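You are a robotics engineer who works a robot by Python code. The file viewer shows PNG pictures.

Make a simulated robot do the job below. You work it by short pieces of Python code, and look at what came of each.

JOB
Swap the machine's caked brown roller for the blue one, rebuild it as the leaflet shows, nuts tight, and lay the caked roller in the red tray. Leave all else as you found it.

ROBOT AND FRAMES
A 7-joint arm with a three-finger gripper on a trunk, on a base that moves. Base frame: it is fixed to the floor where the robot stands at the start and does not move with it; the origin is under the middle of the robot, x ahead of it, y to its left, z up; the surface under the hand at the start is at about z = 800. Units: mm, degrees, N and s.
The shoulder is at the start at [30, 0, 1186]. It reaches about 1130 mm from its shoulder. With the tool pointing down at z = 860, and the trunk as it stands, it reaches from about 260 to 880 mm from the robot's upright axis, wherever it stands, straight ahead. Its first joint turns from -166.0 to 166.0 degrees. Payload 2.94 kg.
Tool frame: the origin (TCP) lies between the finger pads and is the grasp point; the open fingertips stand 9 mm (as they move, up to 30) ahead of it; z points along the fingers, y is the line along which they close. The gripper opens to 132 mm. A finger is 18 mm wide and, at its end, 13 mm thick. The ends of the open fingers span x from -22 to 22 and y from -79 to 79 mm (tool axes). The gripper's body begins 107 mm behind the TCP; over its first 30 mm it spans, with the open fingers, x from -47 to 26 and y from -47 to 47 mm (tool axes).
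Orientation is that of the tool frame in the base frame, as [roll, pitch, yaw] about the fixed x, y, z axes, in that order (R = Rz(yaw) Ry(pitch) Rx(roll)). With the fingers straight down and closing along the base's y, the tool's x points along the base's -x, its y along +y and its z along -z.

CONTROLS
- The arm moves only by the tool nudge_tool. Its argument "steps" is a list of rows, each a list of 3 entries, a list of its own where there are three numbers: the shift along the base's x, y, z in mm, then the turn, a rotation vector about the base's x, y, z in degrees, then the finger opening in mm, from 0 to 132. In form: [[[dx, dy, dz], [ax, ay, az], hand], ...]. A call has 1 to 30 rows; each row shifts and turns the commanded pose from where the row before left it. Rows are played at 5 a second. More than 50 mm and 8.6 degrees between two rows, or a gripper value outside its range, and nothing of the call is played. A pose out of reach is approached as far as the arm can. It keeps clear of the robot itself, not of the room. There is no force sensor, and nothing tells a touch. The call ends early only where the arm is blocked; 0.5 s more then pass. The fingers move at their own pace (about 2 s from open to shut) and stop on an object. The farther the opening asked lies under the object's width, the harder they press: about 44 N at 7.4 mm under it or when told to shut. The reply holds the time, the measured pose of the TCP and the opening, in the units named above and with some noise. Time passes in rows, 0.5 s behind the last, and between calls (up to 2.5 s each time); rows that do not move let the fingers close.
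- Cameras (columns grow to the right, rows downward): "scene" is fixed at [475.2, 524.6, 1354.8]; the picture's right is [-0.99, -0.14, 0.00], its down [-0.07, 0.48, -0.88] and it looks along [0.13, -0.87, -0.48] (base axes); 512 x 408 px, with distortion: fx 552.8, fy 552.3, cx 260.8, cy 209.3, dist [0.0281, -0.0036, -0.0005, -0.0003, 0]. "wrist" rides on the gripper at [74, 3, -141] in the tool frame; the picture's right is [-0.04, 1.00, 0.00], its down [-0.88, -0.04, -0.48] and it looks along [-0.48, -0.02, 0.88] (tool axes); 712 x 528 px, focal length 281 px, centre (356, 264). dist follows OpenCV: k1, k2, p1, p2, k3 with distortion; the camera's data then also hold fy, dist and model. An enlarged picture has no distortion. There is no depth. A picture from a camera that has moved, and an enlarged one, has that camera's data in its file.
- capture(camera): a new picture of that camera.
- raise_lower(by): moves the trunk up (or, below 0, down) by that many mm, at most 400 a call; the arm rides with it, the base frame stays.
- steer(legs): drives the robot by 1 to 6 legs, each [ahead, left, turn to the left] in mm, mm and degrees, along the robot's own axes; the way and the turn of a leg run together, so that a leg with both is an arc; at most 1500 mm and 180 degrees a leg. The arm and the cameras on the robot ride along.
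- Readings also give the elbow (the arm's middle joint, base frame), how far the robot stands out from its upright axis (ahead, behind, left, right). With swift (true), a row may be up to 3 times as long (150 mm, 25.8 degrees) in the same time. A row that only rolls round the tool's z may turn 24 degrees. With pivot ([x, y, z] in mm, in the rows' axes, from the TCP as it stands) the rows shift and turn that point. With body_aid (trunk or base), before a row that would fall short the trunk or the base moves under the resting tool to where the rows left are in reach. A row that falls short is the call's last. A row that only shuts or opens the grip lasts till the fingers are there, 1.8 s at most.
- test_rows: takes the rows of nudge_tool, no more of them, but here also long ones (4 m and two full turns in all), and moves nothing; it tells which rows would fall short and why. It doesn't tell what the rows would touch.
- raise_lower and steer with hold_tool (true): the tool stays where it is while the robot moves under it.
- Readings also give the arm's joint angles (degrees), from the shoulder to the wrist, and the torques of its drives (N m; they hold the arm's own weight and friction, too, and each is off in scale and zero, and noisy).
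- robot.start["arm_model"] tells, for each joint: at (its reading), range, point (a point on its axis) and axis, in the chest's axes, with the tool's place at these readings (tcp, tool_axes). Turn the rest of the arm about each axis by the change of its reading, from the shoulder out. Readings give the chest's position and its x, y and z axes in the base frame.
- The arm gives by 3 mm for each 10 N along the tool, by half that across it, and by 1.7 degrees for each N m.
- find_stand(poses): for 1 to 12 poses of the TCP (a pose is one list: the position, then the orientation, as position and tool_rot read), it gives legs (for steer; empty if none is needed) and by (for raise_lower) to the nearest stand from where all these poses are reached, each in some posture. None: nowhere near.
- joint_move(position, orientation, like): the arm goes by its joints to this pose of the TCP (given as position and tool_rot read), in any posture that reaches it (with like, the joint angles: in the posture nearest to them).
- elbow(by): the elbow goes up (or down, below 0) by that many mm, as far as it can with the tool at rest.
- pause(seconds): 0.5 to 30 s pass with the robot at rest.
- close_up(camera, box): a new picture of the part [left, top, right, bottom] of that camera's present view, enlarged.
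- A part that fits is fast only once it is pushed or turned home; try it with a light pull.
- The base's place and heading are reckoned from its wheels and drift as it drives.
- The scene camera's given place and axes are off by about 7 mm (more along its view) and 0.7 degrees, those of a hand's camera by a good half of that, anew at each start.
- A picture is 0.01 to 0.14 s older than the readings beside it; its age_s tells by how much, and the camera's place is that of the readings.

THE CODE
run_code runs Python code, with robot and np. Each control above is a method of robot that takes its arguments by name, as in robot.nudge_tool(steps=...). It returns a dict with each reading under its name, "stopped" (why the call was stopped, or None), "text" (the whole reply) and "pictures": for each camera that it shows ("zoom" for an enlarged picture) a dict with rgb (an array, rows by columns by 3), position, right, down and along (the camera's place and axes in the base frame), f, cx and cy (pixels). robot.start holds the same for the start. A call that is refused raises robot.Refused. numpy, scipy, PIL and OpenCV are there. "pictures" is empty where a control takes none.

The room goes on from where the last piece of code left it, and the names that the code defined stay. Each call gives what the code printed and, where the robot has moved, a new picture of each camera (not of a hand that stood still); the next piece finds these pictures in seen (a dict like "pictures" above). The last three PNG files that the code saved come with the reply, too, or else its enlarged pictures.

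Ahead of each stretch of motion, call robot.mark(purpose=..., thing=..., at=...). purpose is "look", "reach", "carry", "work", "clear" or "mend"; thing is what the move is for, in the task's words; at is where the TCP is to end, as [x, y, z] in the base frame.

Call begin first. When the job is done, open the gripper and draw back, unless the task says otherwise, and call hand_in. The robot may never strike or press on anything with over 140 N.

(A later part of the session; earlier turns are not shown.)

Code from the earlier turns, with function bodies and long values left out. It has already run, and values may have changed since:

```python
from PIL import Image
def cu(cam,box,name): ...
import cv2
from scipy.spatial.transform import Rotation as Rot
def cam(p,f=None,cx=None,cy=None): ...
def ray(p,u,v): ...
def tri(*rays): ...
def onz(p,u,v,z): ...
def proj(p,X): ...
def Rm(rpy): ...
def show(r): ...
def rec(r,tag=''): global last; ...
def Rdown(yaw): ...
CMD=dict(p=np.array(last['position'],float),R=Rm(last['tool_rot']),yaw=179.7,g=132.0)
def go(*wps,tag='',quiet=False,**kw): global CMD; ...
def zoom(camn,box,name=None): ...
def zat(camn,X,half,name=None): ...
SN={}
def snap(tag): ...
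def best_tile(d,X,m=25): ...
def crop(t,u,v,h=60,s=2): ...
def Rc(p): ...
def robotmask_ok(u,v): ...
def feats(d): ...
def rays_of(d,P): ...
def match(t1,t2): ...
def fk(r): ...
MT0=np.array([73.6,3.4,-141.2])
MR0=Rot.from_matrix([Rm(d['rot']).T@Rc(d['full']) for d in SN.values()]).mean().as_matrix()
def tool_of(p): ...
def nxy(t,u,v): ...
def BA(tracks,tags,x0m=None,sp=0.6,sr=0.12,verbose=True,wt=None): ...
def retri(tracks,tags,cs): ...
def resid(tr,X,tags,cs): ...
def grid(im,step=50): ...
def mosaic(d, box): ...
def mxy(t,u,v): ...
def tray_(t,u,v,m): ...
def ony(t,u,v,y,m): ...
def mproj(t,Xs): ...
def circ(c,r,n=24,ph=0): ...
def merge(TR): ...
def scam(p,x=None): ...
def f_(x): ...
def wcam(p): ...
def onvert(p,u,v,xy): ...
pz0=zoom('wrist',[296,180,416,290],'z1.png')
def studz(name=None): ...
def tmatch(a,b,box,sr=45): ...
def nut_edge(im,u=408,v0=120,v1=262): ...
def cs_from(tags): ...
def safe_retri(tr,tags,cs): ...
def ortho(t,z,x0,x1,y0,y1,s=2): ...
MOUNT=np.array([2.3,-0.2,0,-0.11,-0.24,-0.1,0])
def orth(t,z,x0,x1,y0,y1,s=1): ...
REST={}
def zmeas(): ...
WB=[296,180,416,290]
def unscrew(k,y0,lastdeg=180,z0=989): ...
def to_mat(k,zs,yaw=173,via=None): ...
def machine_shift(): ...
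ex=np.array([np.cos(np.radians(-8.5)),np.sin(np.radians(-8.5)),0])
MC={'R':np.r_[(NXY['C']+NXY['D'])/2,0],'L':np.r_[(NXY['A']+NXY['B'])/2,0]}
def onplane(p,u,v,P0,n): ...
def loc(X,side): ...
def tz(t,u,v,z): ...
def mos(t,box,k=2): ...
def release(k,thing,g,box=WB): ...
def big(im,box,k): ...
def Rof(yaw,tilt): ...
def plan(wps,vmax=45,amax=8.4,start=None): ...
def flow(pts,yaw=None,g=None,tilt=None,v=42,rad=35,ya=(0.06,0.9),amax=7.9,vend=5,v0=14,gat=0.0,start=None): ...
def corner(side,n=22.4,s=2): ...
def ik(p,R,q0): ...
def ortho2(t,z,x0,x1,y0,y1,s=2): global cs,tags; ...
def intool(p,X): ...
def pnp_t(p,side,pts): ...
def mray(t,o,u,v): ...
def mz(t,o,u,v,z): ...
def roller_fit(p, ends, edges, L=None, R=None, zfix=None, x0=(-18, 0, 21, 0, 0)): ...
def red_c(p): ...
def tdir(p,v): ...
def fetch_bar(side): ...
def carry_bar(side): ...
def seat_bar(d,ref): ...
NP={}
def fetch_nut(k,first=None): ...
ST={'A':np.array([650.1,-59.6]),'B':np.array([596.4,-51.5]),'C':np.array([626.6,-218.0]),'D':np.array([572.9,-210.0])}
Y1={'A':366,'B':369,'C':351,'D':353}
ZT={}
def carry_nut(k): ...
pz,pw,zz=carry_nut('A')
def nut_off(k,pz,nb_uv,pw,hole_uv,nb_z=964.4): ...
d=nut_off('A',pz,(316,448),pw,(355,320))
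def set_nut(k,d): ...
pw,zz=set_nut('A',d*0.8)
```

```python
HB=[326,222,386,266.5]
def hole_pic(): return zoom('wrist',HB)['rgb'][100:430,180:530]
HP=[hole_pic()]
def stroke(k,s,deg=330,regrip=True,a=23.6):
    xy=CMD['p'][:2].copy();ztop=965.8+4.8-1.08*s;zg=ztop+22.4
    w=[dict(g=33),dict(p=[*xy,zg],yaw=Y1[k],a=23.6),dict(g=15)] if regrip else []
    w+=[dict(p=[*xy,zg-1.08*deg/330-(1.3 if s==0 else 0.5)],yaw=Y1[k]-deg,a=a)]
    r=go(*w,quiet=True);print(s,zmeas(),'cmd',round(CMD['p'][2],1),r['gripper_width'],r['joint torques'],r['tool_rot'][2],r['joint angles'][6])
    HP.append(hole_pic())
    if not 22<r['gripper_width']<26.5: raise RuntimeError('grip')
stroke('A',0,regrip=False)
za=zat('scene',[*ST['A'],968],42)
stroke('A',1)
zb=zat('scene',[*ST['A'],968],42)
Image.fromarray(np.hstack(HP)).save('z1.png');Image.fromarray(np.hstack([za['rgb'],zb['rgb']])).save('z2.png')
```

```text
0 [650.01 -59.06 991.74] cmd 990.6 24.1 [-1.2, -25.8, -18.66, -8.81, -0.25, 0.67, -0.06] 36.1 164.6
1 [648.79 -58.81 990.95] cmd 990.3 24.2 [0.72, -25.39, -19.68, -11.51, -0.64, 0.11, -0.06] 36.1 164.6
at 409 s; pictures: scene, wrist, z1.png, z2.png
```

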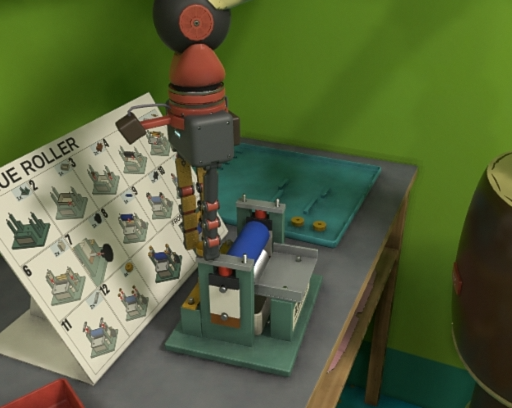

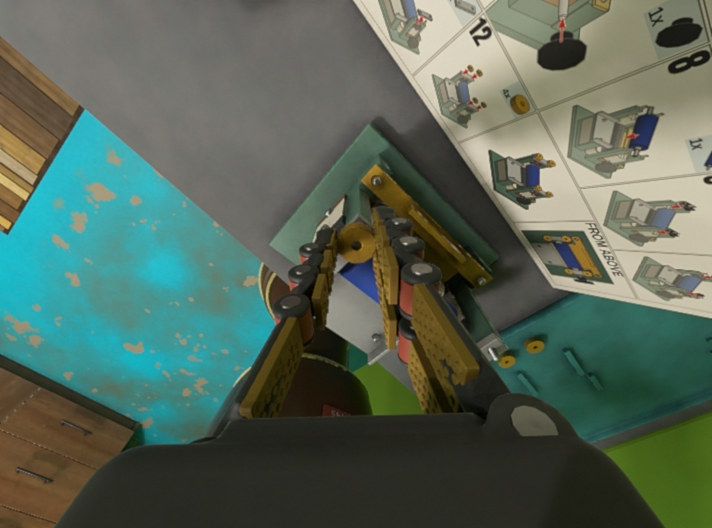

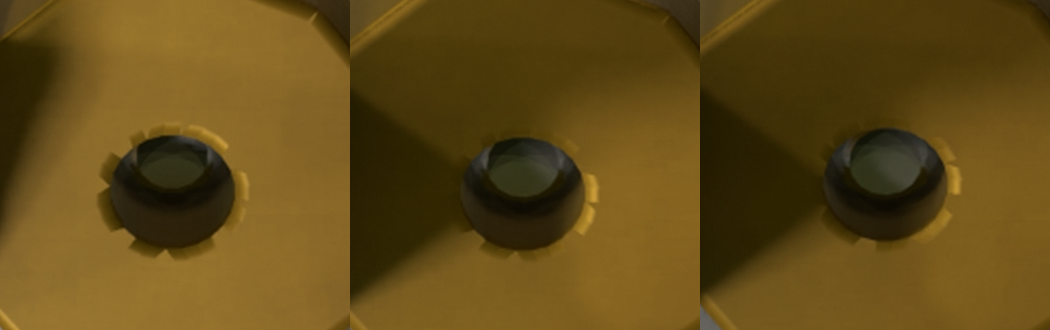

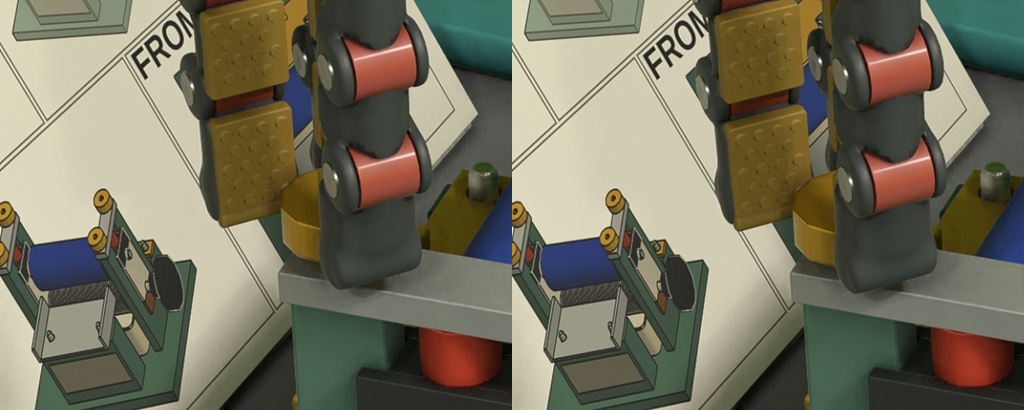

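```python
stroke('A',2)
stroke('A',3,deg=330)
zb=zat('scene',[*ST['A'],968],42,'z2.png')
Image.fromarray(np.hstack(HP[-3:])).save('z1.png');pw=zoom('wrist',WB,'z3.png')
```

```text
2 [649.38 -58.23 989.71] cmd 989.3 24.0 [0.32, -27.7, -21.31, -11.52, -0.54, -0.14, -0.07] 36.1 164.7
3 [650.2  -59.35 988.33] cmd 988.2 24.0 [-0.41, -25.91, -18.75, -9.48, -0.31, 0.62, -0.06] 36.2 164.4
at 426 s; pictures: scene, wrist, z2.png, z1.png, z3.png
```

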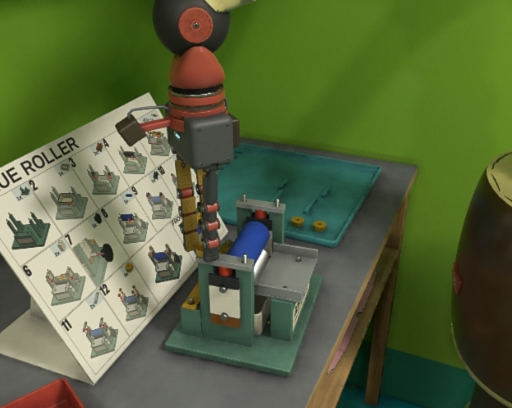

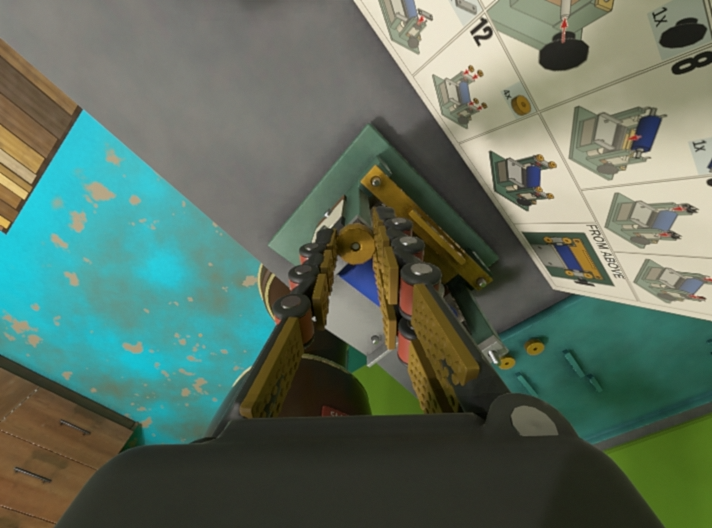

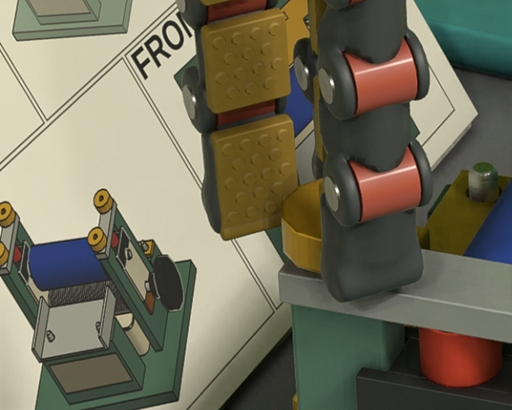

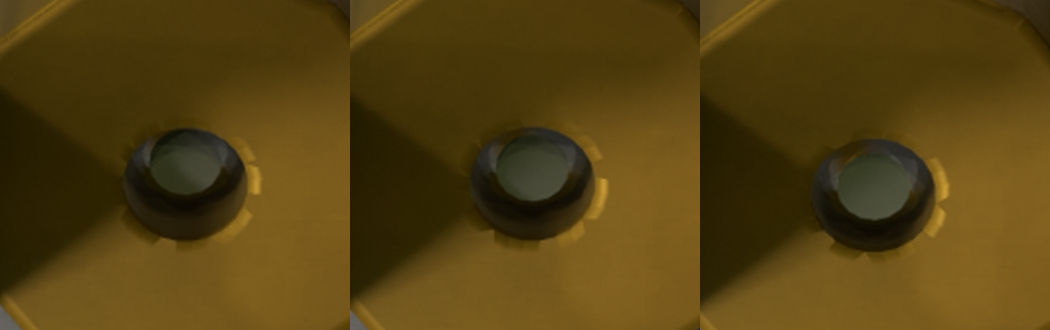

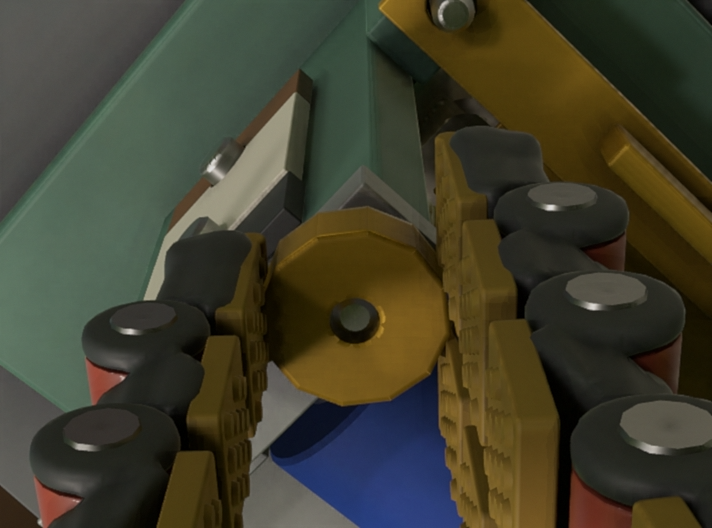

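```python
def lag(): return ((last['tool_rot'][2]-CMD['yaw']+180)%360)-180
stroke('A',4,deg=72)
NPI=[zoom('wrist',WB)['rgb'][180:430,230:480]]
for i in range(11):
    if abs(last['joint torques'][6])>0.3: break
    go(dict(yaw=CMD['yaw']-20,a=23.6),quiet=True);print(Y1['A']-CMD['yaw'],last['joint torques'][6],round(lag(),1),last['gripper_width'])
    NPI.append(zoom('wrist',WB)['rgb'][180:430,230:480])
Image.fromarray(np.hstack(NPI[-5:])).save('z1.png');print(machine_shift())
```

```text
4 [650.06 -59.47 988.03] cmd 987.9 24.0 [-0.68, -25.26, -18.11, -8.91, 0.01, 0.77, -0.05] -65.9 -93.4
92 0.08 0.0 24.0
112 0.13 0.3 24.0
132 0.17 0.3 24.0
152 0.05 0.2 24.0
172 0.29 0.5 24.0
192 0.2 0.1 24.0
212 0.28 0.6 24.0
232 0.37 0.6 24.0
[(array([-0.01,  0.01], dtype=float32), 0.9866378307342529), (array([ 0.05, -0.06], dtype=float32), 0.9916242361068726), (array([-0.01, -0.05], dtype=float32), 0.9812052845954895)]
at 437 s; pictures: scene, wrist, z1.png
```

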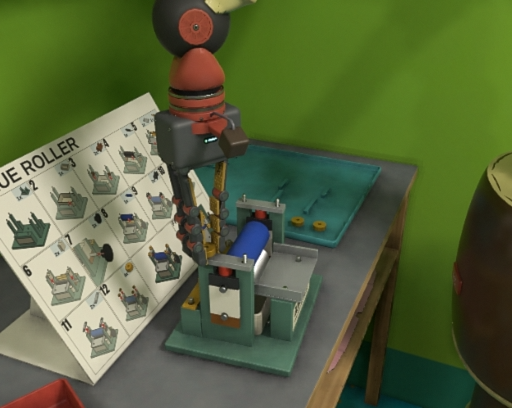

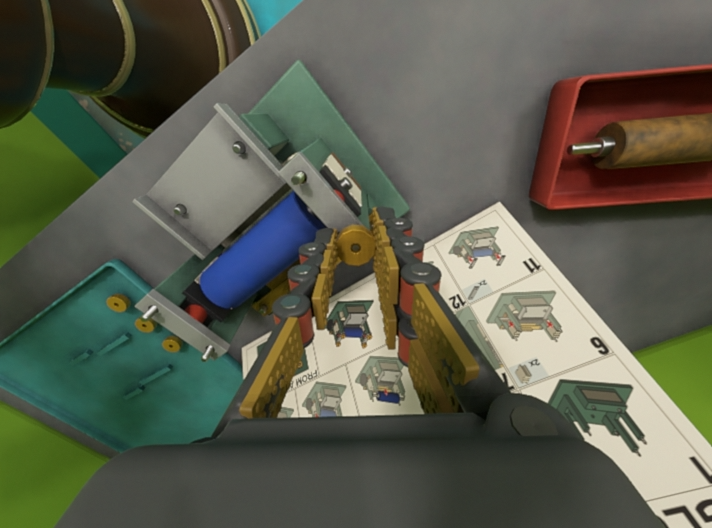

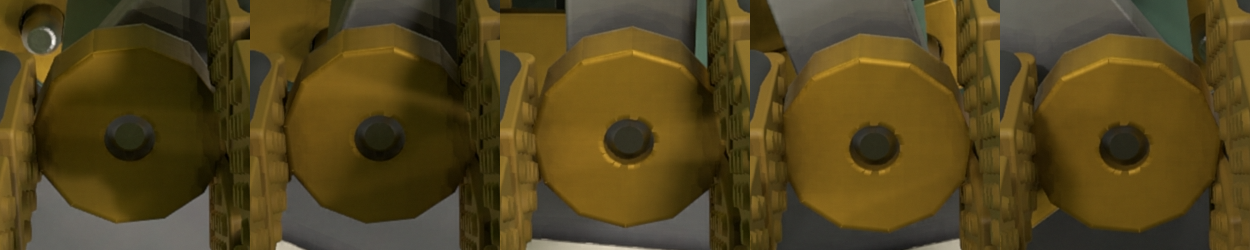

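```python
ims=[]
for i,im in enumerate(NPI):
    c=cv2.resize(im[10:240,15:245],None,fx=1.5,fy=1.5,interpolation=cv2.INTER_CUBIC);c=(255*(c/255.)**0.65).astype(np.uint8);cv2.putText(c,str(72+20*i),(3,14),0,0.5,(255,0,255));ims.append(c)
Image.fromarray(np.vstack([np.hstack(ims[i:i+3]) for i in(0,3,6)])).save('z1.png')
def nut_phase(p,ztool,c0=(356,318)):
    """angle of the 12-gon in the tool frame (deg mod 30) and centre, by edge fit"""
    g=np.log(p['rgb'].astype(np.float32).sum(2)+20);g=cv2.GaussianBlur(g,(0,0),0.8)
    gm=np.hypot(cv2.Sobel(g,cv2.CV_32F,1,0),cv2.Sobel(g,cv2.CV_32F,0,1))
    R=Rot.from_rotvec(MOUNT[3:6],degrees=True).as_matrix()@MR0;o=MT0+MOUNT[:3]
    c=tz(p,*c0,ztool);best=(-1,)
    def score(cx,cy,r,ph):
        a=np.radians(ph+30*np.arange(13));V=np.c_[cx+r*np.cos(a),cy+r*np.sin(a),0*a+ztool]
        P=np.concatenate([V[:-1]*(1-t)+V[1:]*t for t in np.linspace(0.02,0.98,9)]);P=P[P[:,0]<cx+1]
        Y=(P-o)@R;uv=(Y[:,:2]/Y[:,2:]*p['f']+[p['cx']-0.5,p['cy']-0.5]).astype(np.float32)
        return np.minimum(cv2.remap(gm,uv[None,:,0],uv[None,:,1],cv2.INTER_LINEAR),1.0).mean()
    from scipy.optimize import minimize
    for ph in np.arange(0,30,5.):
        for dx in(-.7,0,.7):
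            s=minimize(lambda x:-score(*x[:2],12.8+x[2],x[3]*10),[c[0]+dx,c[1],0,ph/10],method='Nelder-Mead',options=dict(initial_simplex=np.r_[[[0,0,0,0]],np.eye(4)*0.3]+[c[0]+dx,c[1],0,ph/10],xatol=.01,fatol=1e-4))
            if -s.fun>best[0] and abs(s.x[2])<0.5: best=(-s.fun,s.x)
    return round(best[1][3]*10%30,1),best[1][:3].round(2),round(best[0],2)
ref=zoom('wrist',WB)
for i,im in enumerate(NPI):
    q=dict(ref);q['rgb']=np.zeros_like(ref['rgb']);q['rgb'][180:430,230:480]=im
    r_=nut_phase(q,22.3);yaw=366-72-20*i;print(72+20*i,r_,'world',round((yaw-r_[0])%30,1))
```

```text
72 (np.float64(12.0), array([-0.55,  1.27,  0.1 ]), np.float64(0.62)) world 12.0
92 (np.float64(10.1), array([-1.16,  0.89, -0.23]), np.float64(0.88)) world 23.9
112 (np.float64(12.0), array([-0.45,  1.  ,  0.47]), np.float64(0.97)) world 2.0
132 (np.float64(12.4), array([-0.51,  0.98,  0.36]), np.float64(0.97)) world 11.6
152 (np.float64(11.6), array([-0.4 ,  0.97,  0.46]), np.float64(0.98)) world 22.4
172 (np.float64(11.9), array([-0.4 ,  1.  ,  0.48]), np.float64(0.96)) world 2.1
192 (np.float64(5.3), array([-1.04,  1.29,  0.18]), np.float64(0.81)) world 18.7
212 (np.float64(23.3), array([-1.64,  0.34,  0.13]), np.float64(0.65)) world 10.7
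232 (np.float64(25.2), array([-1.61,  0.24,  0.15]), np.float64(0.65)) world 18.8
at 437 s; pictures: z1.png
```

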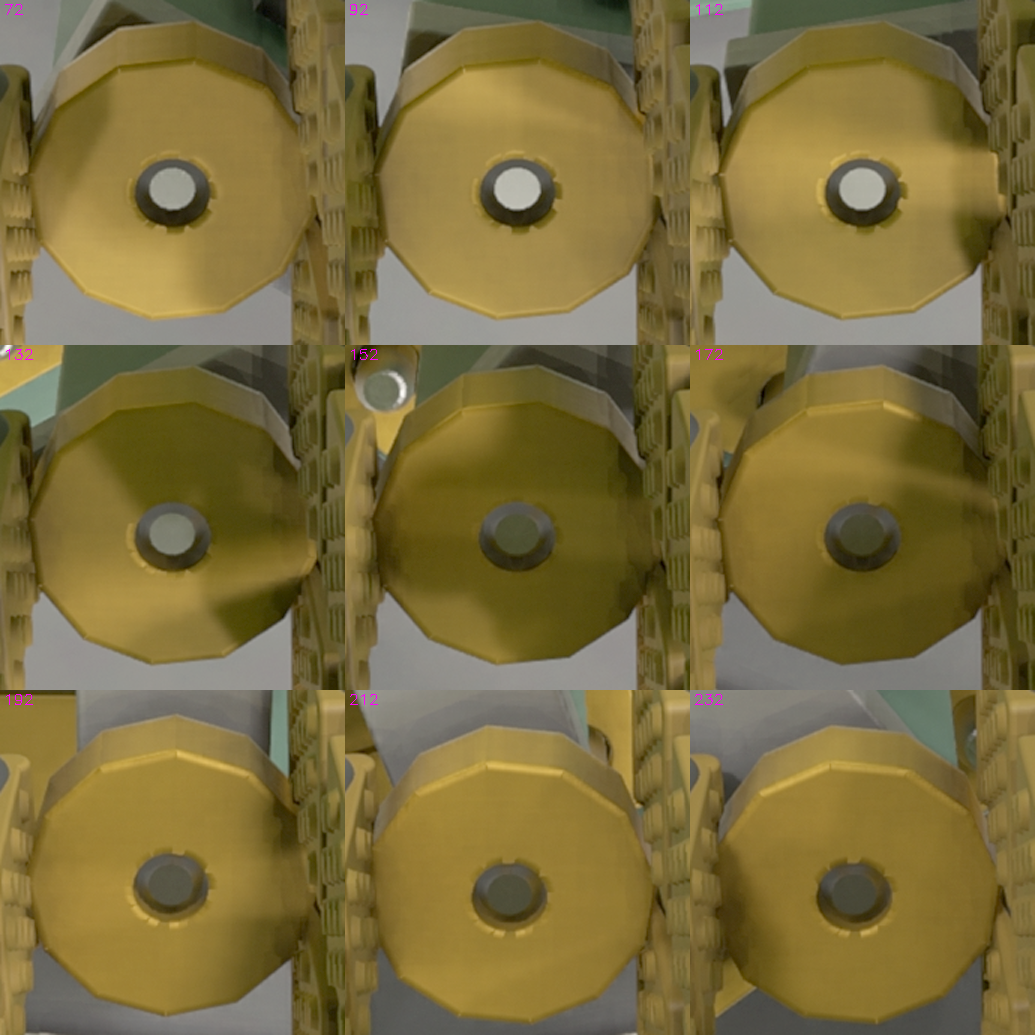

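```python
def step(k,deg):
    go(dict(yaw=CMD['yaw']-deg,a=23.6),quiet=True);p=zoom('wrist',WB);r_=nut_phase(p,22.3)
    print(Y1[k]-CMD['yaw'],'tq',last['joint torques'][6],'lag',round(lag(),1),'w',last['gripper_width'],'phase',r_[0],r_[2],'world',round((CMD['yaw']+lag()-r_[0])%30,1))
    return p,(CMD['yaw']+lag()-r_[0])%30
ims=[];wprev=18.8
for i in range(4):
    p,wd=step('A',12);ims.append(p['rgb'][180:430,230:480])
    if min((wprev-wd)%30,(wd-wprev)%30)<3: break
    wprev=wd
Image.fromarray(cv2.resize(np.hstack(ims),None,fx=1.4,fy=1.4,interpolation=cv2.INTER_CUBIC)).save('z1.png');print(machine_shift())
```

```text
244 tq 0.28 lag 0.6 w 24.0 phase 24.8 0.58 world 7.8
256 tq 0.38 lag 0.9 w 24.0 phase 22.2 0.79 world 28.7
268 tq 0.36 lag 0.9 w 24.0 phase 19.7 0.75 world 19.2
280 tq 0.37 lag 0.8 w 24.0 phase 24.9 0.86 world 1.9
[(array([ 0.01, -0.  ], dtype=float32), 0.9880494475364685), (array([ 0.05, -0.06], dtype=float32), 0.9914791584014893), (array([-0.01, -0.05], dtype=float32), 0.9810081720352173)]
at 439 s; pictures: scene, wrist, z1.png
```

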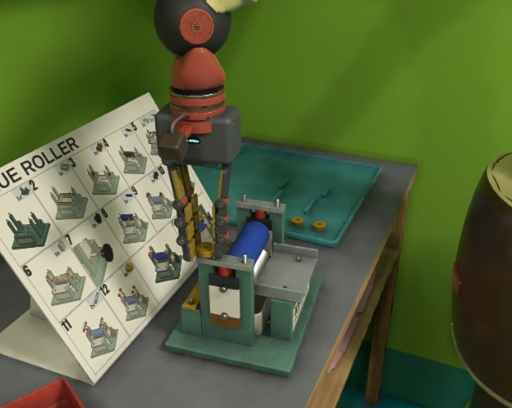

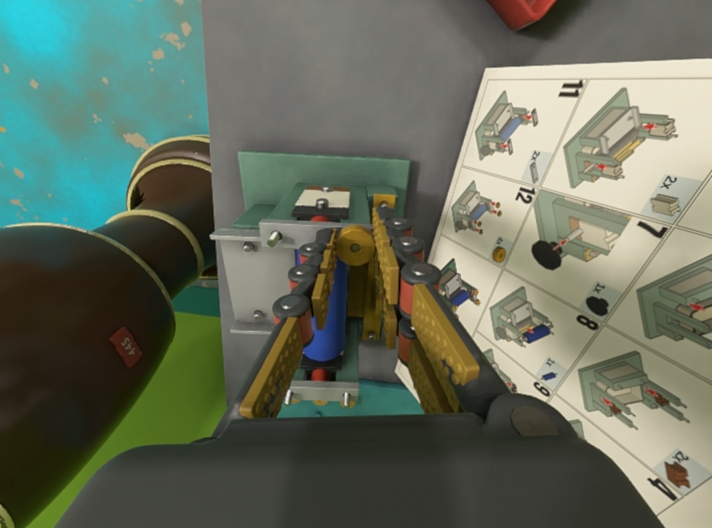

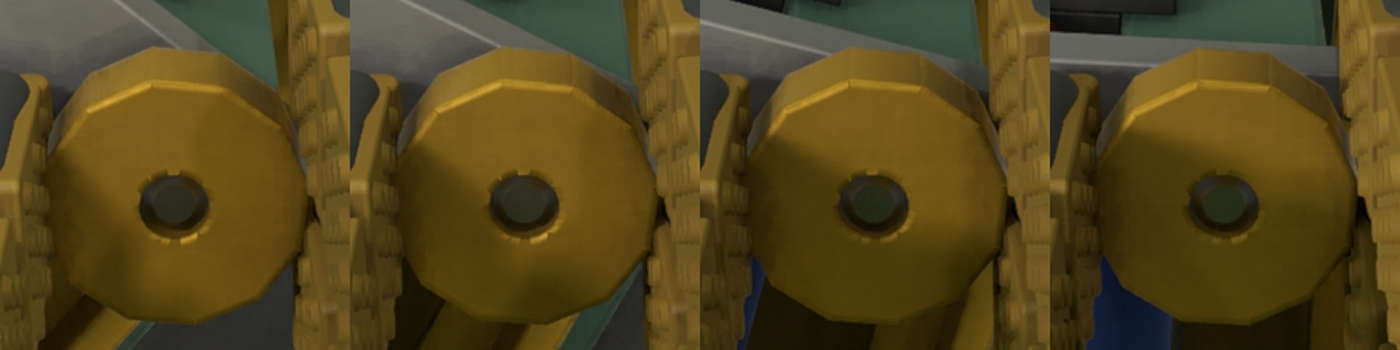

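```python
def same_zoom(ref):
    # new enlarged scene picture, resampled into the frame of ref
    k=ref['f']/552.8;u0=260.8-ref['cx']/k;v0=209.3-ref['cy']/k
    p=zoom('scene',[u0,v0,u0+512/k,v0+408/k]);s=p['f']/ref['f']
    M=np.array([[s,0,p['cx']-0.5-s*(ref['cx']-0.5)],[0,s,p['cy']-0.5-s*(ref['cy']-0.5)]])
    return cv2.warpAffine(p['rgb'],M,(512,410),flags=cv2.INTER_CUBIC|cv2.WARP_INVERSE_MAP)
ref=SN['c1']['sg'];now=same_zoom(ref);u,v=proj(scam(ref),[*ST['A'],960]).astype(int);print(u,v)
bx=(max(u-75,0),v-60,u+75,min(v+75,410))
Image.fromarray(np.hstack([big(ref['rgb'],bx,4),big(now,bx,4)])).save('z1.png')
print('hole',tmatch(ref['rgb'],now,(u-24,v-34,u+20,v-8),sr=10),'bar',tmatch(ref['rgb'],now,(u-56,v+35,u-10,min(v+75,398)),sr=10))
Image.fromarray(np.hstack([big(pz0['rgb'],(318,276,398,356),6),big(p['rgb'],(314,285,394,365),6)])).save('z2.png')
```

```text
125 296
hole (array([0.27, 0.36]), 0.8355229496955872) bar (array([-3.11,  0.44]), 0.8563048243522644)
at 439 s; pictures: z1.png, z2.png
```

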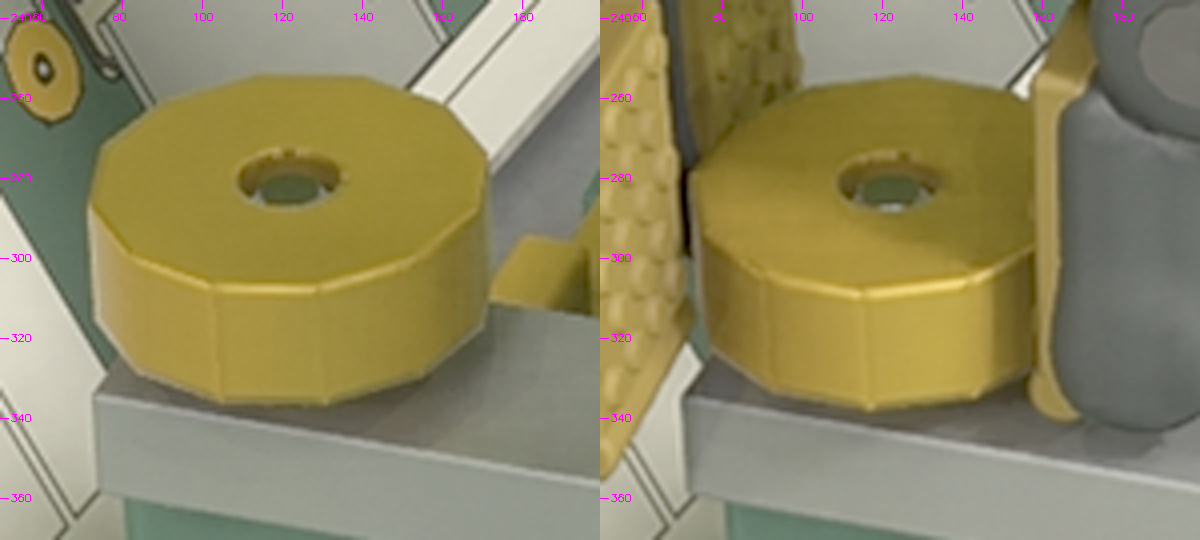

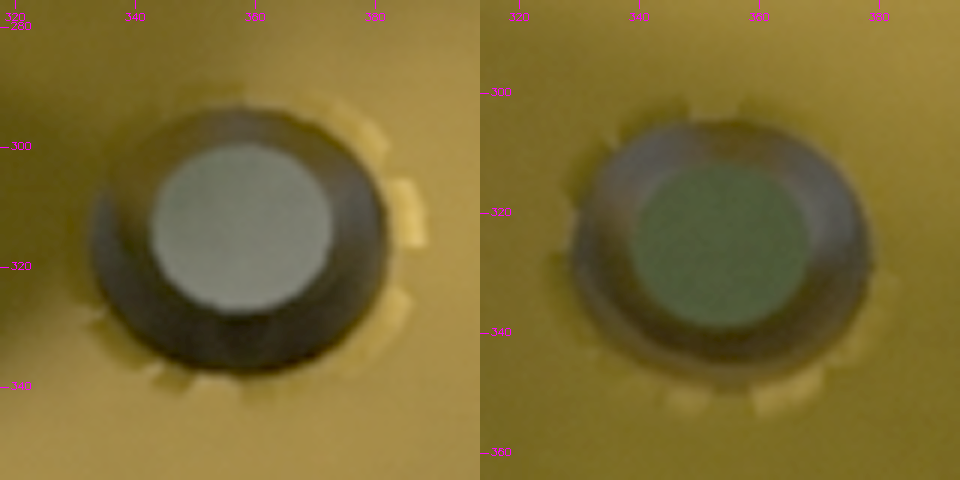

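```python
ims=[]
for i in range(2):
    p,wd=step('A',23);ims.append(p['rgb'][180:430,230:480])
Image.fromarray(cv2.resize(np.hstack(ims),None,fx=2,fy=2,interpolation=cv2.INTER_CUBIC)).save('z1.png');print(machine_shift())
```

```text
303 tq 0.51 lag 1.0 w 24.3 phase 21.0 0.88 world 13.0
326 tq 0.26 lag 0.4 w 24.3 phase 6.1 0.88 world 4.3
[(array([-0.02,  0.01], dtype=float32), 0.9859122037887573), (array([ 0.04, -0.01], dtype=float32), 0.9921998977661133), (array([-0.01, -0.05], dtype=float32), 0.9806203246116638)]
at 440 s; pictures: scene, wrist, z1.png
```

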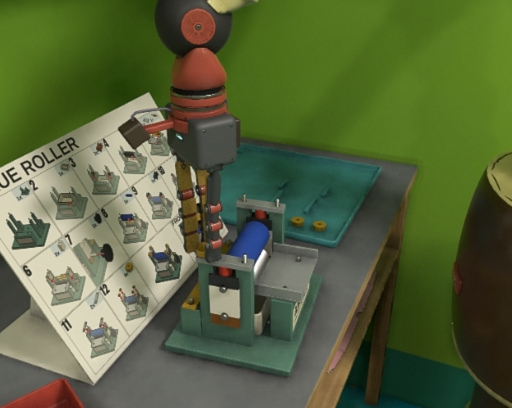

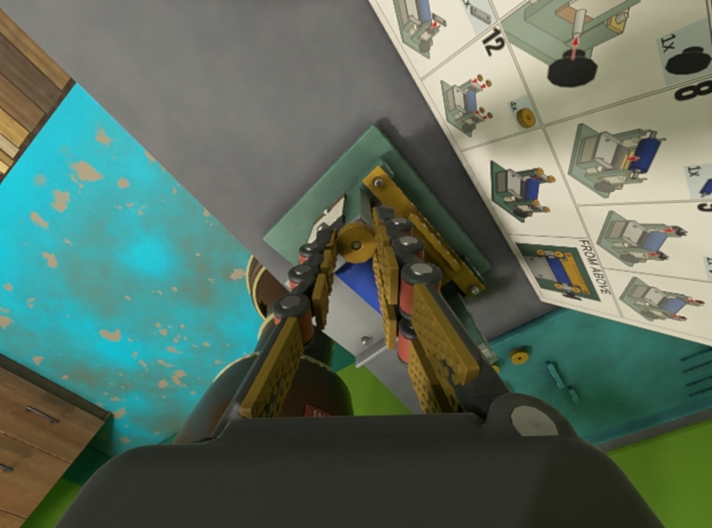

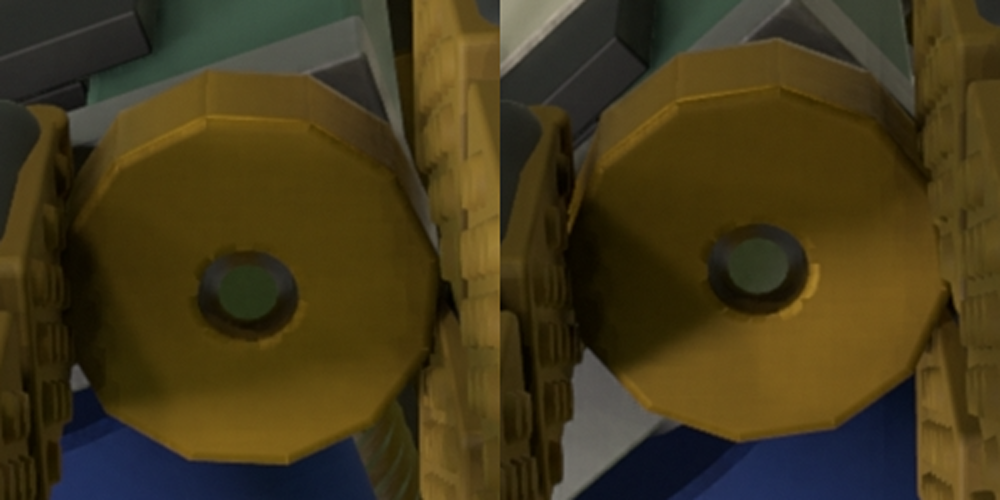

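```python
def let_go():
    robot.mark(purpose='clear',thing='nut',at=[*CMD['p'][:2],1025])
    go(dict(g=35),quiet=True)
let_go()
pz=fetch_nut('B')
zl=zat('scene',MC['L']+[0,0,945],42,'z2.png')
```

```text
t 446.8 pos [598.3, -425.1, 837.4] rot [-179.9, 0.0, 173.2] w 36.1 stop None
   q [17.1, 20.7, 41.6, 91.5, 0.2, 25.9, -10.7] tq [-1.07, -25.35, -18.07, -7.22, -0.18, 0.08, 0.11]
   err [-1.69 -1.71  0.2 ] rows 22
[ 599.06 -424.35  836.88]
at 447 s; pictures: scene, wrist, z1.png, z2.png
```

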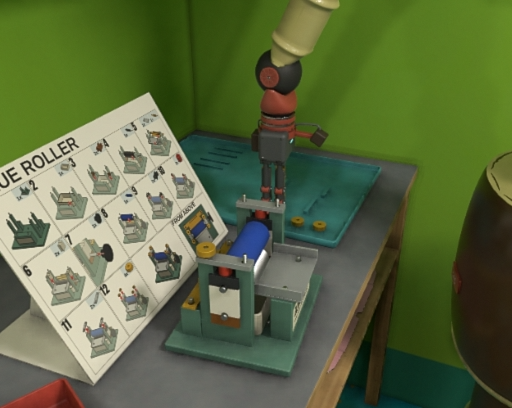

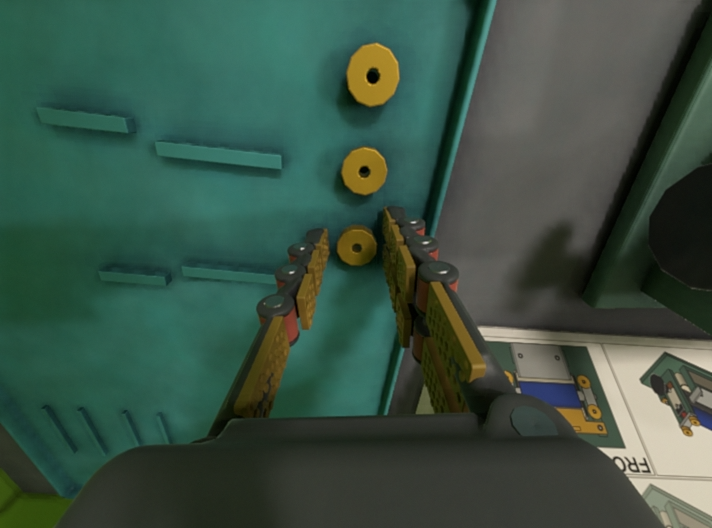

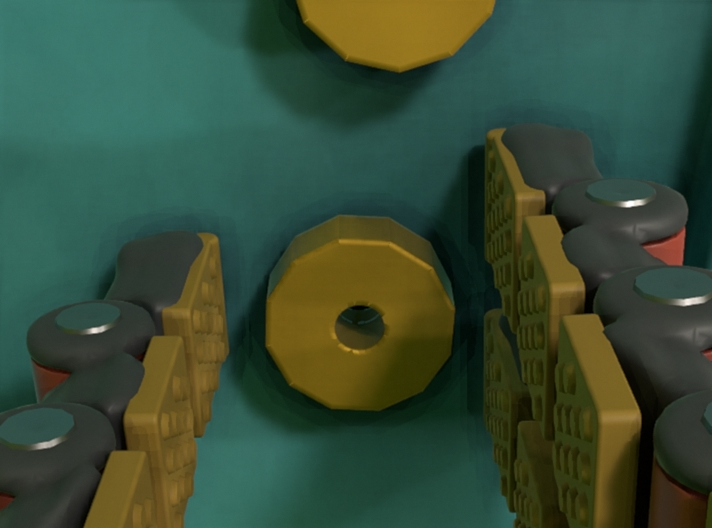

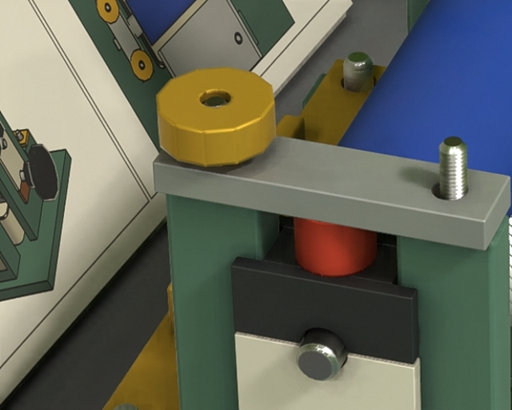

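```python
def centre_nut(p,uv):
    t=tz(p,*uv,zmeas()[2]-815.3);d=Rdown(173)@np.r_[t[0]+0.3,t[1]-0.4,0];print('nut in hand',t,d)
    if np.linalg.norm(d)>0.7: go(dict(p=CMD['p']+d),quiet=True)
centre_nut(pz,(360,328))
pz,pw,zz=carry_nut('B')
```

```text
nut in hand [-1.62  0.92 21.58] [1.37 0.35 0.  ]
t 449.3 pos [598.8, -423.6, 836.8] rot [-179.9, -0.1, 173.2] w 23.8 stop None
   q [16.9, 20.9, 41.5, 91.2, 0.2, 26.2, -10.4] tq [-1.31, -26.57, -17.89, -7.59, -0.24, 0.08, -0.01]
   err [-2.56 -0.57 -0.4 ] rows 1
t 455.8 pos [596.1, -51.4, 1003.7] rot [-179.9, -0.2, 9.1] w 23.8 stop None
   q [-24.0, 9.4, 32.7, 93.8, 0.1, 43.5, -165.4] tq [0.03, -23.88, -19.72, -10.98, -0.26, 0.04, 0.09]
   err [-0.3  0.1  0.2] rows 28
[ 595.85  -51.04 1003.68] 20.993303155650892
at 456 s; pictures: scene, wrist, z1.png, z2.png, z3.png
```

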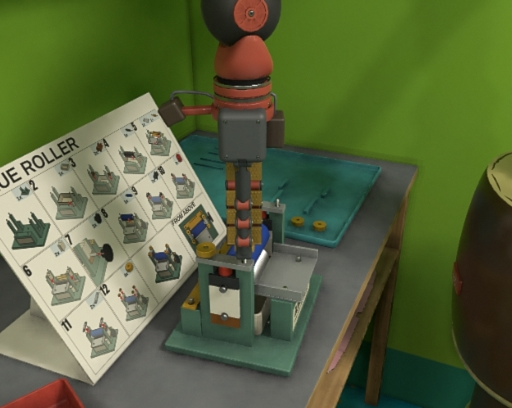

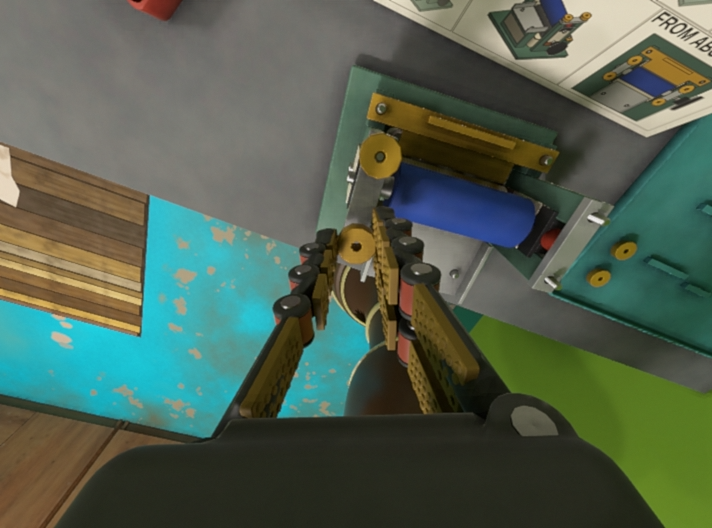

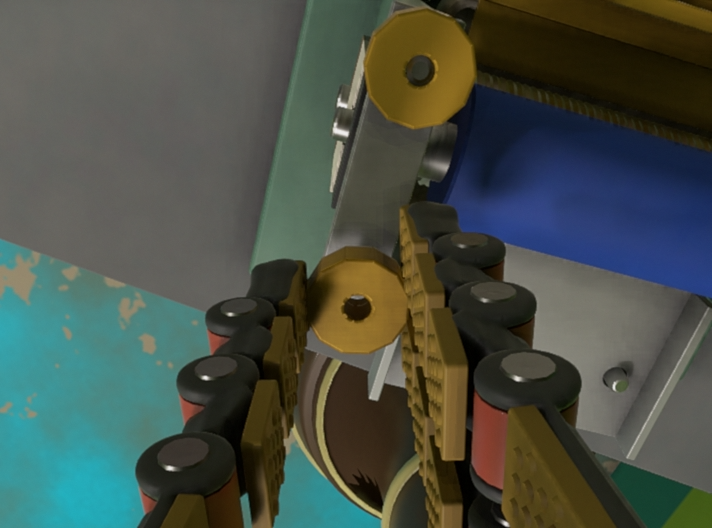

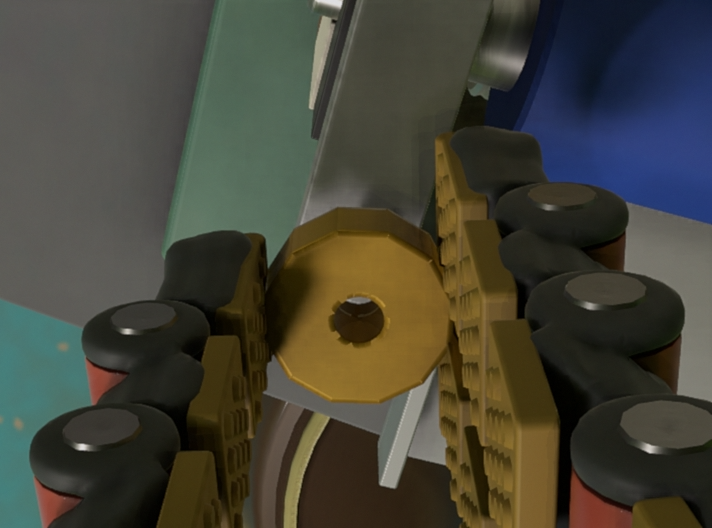

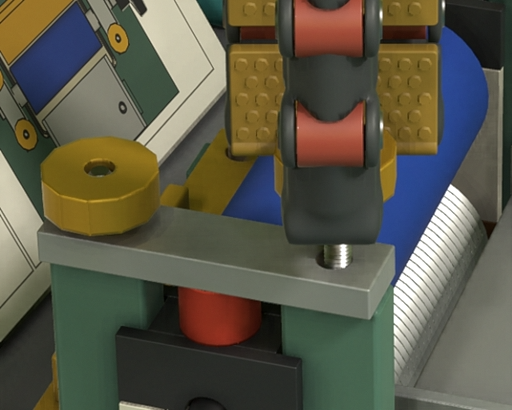

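```python
ZT['B']=21.7
d=nut_off('B',pz,(420,69),pw,(359,320))
assert np.linalg.norm(d)<2
pw,zz=set_nut('B',d*0.8)
```

```text
stud [595.21 -51.57 964.38] nut [595.35 -51.54 981.96] offset [-0.14 -0.03  0.  ]
t 456.9 pos [597.1, -50.8, 992.0] rot [180.0, -0.2, 9.1] w 23.8 stop None
   q [-24.1, 10.1, 33.3, 93.8, -0.1, 42.3, -165.1] tq [-0.93, -24.0, -18.74, -10.32, 0.26, 0.11, 0.02]
   err [0.82 0.73 0.2 ] rows 4
[597.08 -50.57 991.91] 992.3
at 457 s; pictures: scene, wrist, z2.png, z3.png
```

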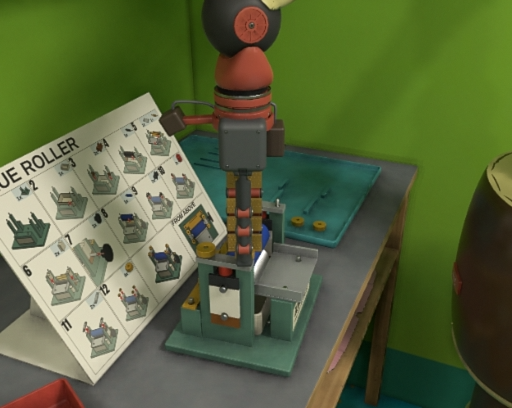

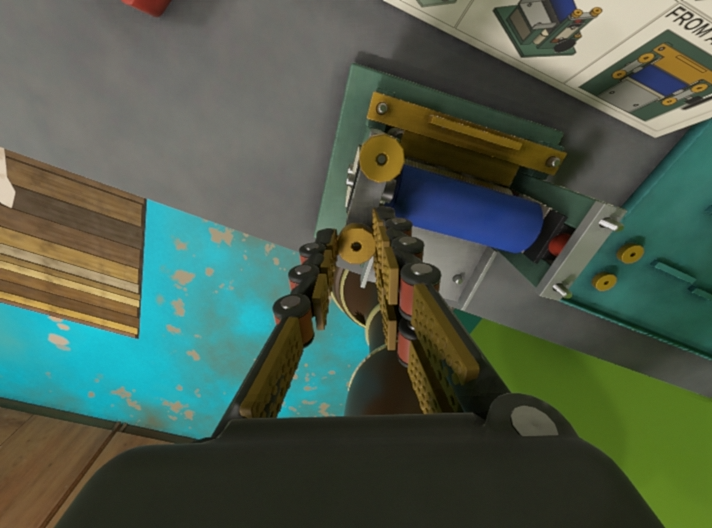

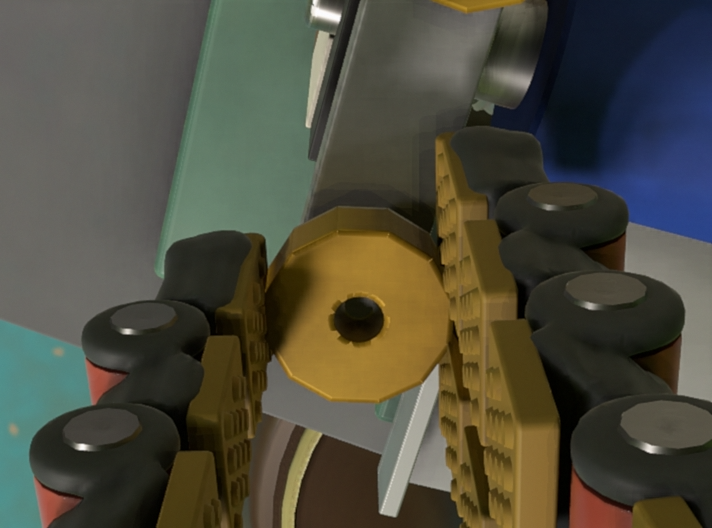

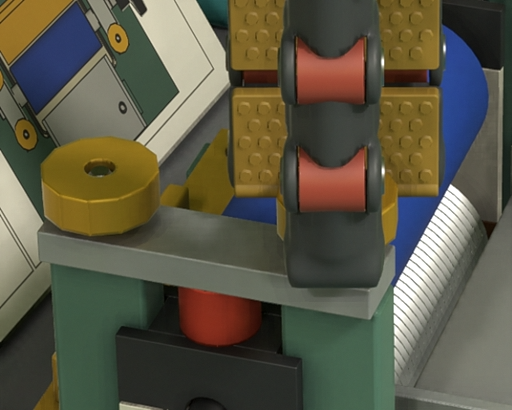

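```python
def run_down(k):
    global HP
    HP=[hole_pic()]
    stroke(k,0,regrip=False)
    for s in(1,2,3): stroke(k,s)
    stroke(k,4,deg=212)
    p=zoom('wrist',WB);print('phase',nut_phase(p,22.3)[0],'lag',lag())
    ims=[]
    for i in range(3):
        p,wd=step(k,39);ims.append(p['rgb'][180:430,230:480])
    HP.append(hole_pic())
    Image.fromarray(np.hstack([h[90:290,90:270] for h in HP])).save('z1.png')
    Image.fromarray(cv2.resize(np.hstack(ims),None,fx=1.5,fy=1.5,interpolation=cv2.INTER_CUBIC)).save('z2.png');print(machine_shift())
run_down('B')
```

```text
0 [596.24 -50.52 991.34] cmd 990.6 23.8 [-0.21, -23.06, -17.65, -9.71, -0.49, 0.0, -0.01] 39.2 164.4
1 [595.4  -50.94 991.18] cmd 990.3 23.8 [0.36, -23.22, -19.93, -12.12, -0.39, -0.72, 0.0] 39.2 164.5
2 [595.83 -50.44 989.68] cmd 989.3 23.8 [-3.23, -22.88, -17.96, -8.8, 0.35, 0.38, -0.04] 39.0 164.8
3 [595.4  -50.21 987.18] cmd 988.2 23.8 [-0.05, -24.39, -20.13, -11.73, -0.19, -0.14, 0.04] 39.4 164.4
4 [595.6  -52.59 986.21] cmd 987.5 23.8 [-1.54, -23.63, -19.97, -10.97, 0.45, -0.05, 0.17] 157.2 46.8
phase 24.7 lag 0.19999999999998863
251 tq 0.25 lag 0.5 w 23.8 phase 9.2 0.87 world 19.3
290 tq 0.44 lag 0.9 w 23.9 phase 27.0 0.91 world 22.9
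329 tq 0.52 lag 1.0 w 23.8 phase 19.1 0.37 world 21.9
[(array([0.04, 0.03], dtype=float32), 0.9861553311347961), (array([ 0.07, -0.05], dtype=float32), 0.9922922253608704), (array([-0.  , -0.01], dtype=float32), 0.979887843132019)]
at 495 s; pictures: scene, wrist, z1.png, z2.png
```

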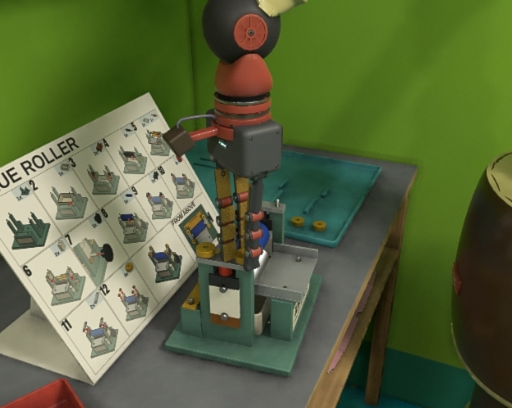

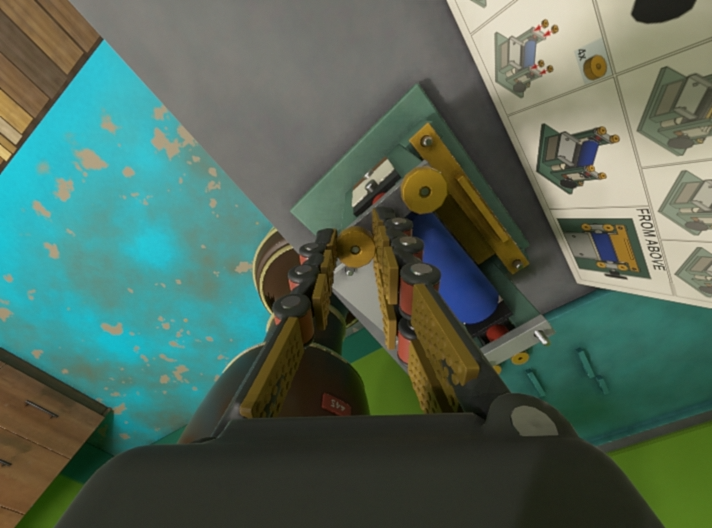

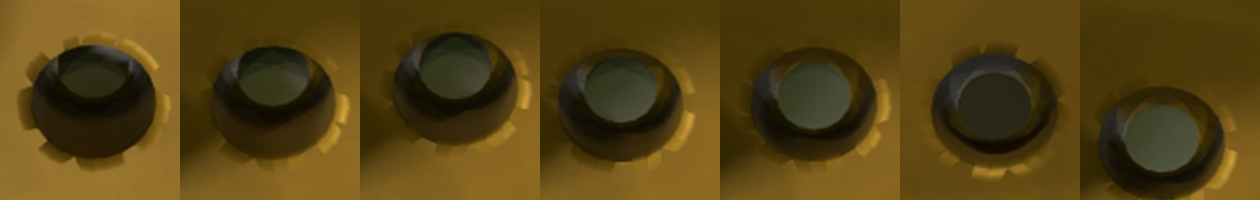

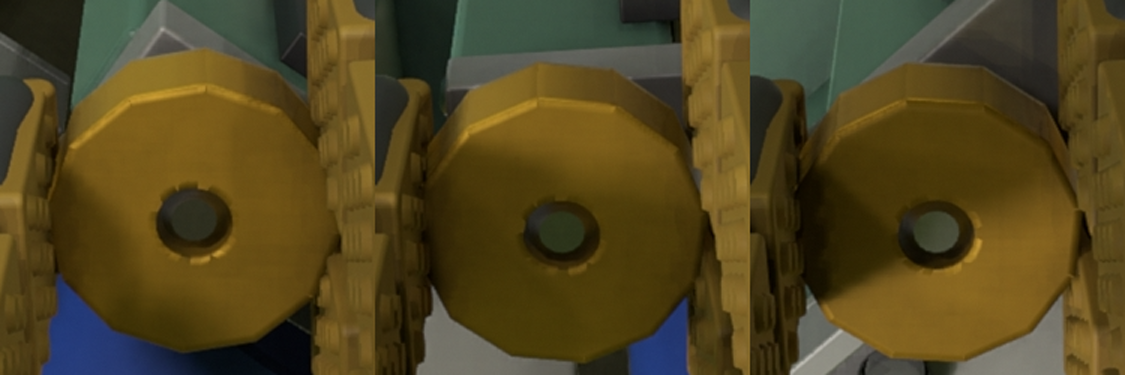

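```python
let_go()
NP['C']=NP['C']+[0.8,0,0]
pz=fetch_nut('C')
zl=zat('scene',MC['L']+[0,0,945],42,'z2.png')
ref=SN['a0']
```

```text
t 501.6 pos [555.2, -411.2, 836.6] rot [179.8, -0.3, 173.3] w 36.0 stop None
   q [17.2, 16.1, 44.2, 97.5, 0.7, 22.2, -11.4] tq [-0.37, -23.55, -17.1, -6.59, -0.28, 0.22, 0.05]
   err [ 0.45  0.08 -0.6 ] rows 22
[ 554.54 -411.12  836.74]
at 502 s; pictures: scene, wrist, z1.png, z2.png
```

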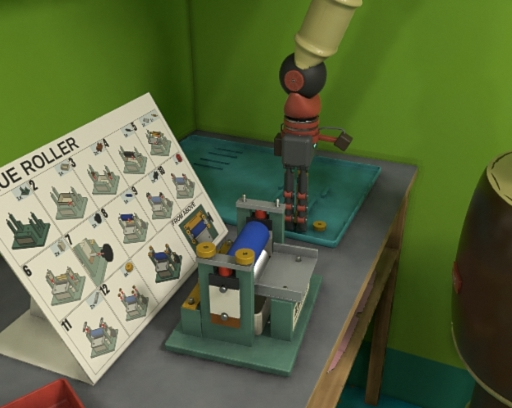

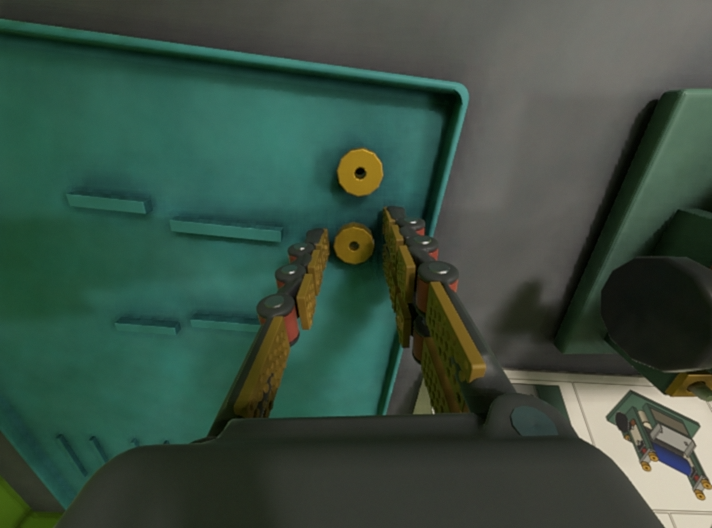

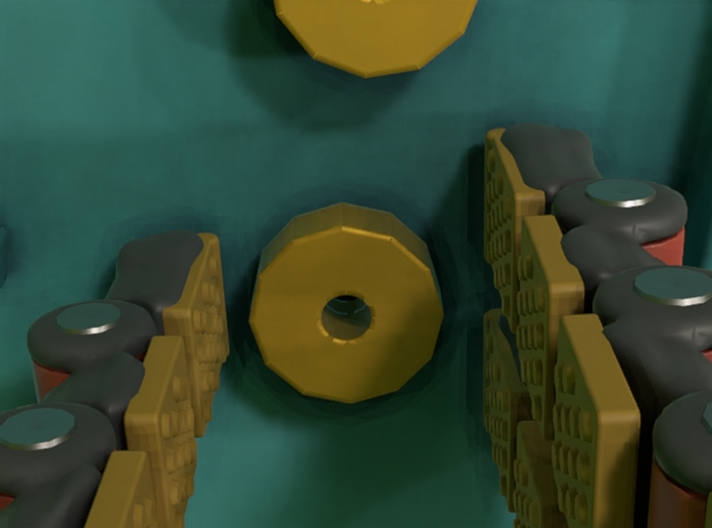

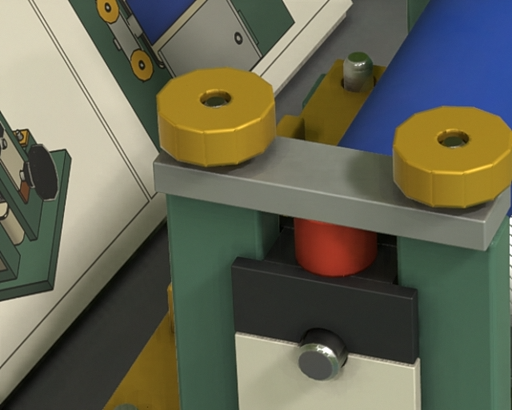

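```python
pz,pw,zz=carry_nut('C')
```

```text
t 502.8 pos [555.0, -410.7, 836.3] rot [179.8, -0.4, 173.3] w 23.9 stop None
   q [17.2, 16.1, 44.2, 97.5, 0.7, 22.3, -11.3] tq [-0.45, -24.01, -17.96, -6.7, -0.21, 0.09, 0.02]
   err [ 0.25  0.58 -0.9 ] rows 1
t 509.1 pos [625.4, -218.0, 1002.9] rot [179.7, 0.1, -9.0] w 23.9 stop None
   q [-5.9, 8.2, 33.0, 95.7, -0.1, 43.0, -165.2] tq [-1.09, -23.78, -19.41, -10.76, -0.4, 0.13, 0.01]
   err [-1.2  0.  -0.6] rows 26
[ 625.81 -217.88 1001.54] 21.145598831035954
at 509 s; pictures: scene, wrist, z1.png, z2.png, z3.png
```

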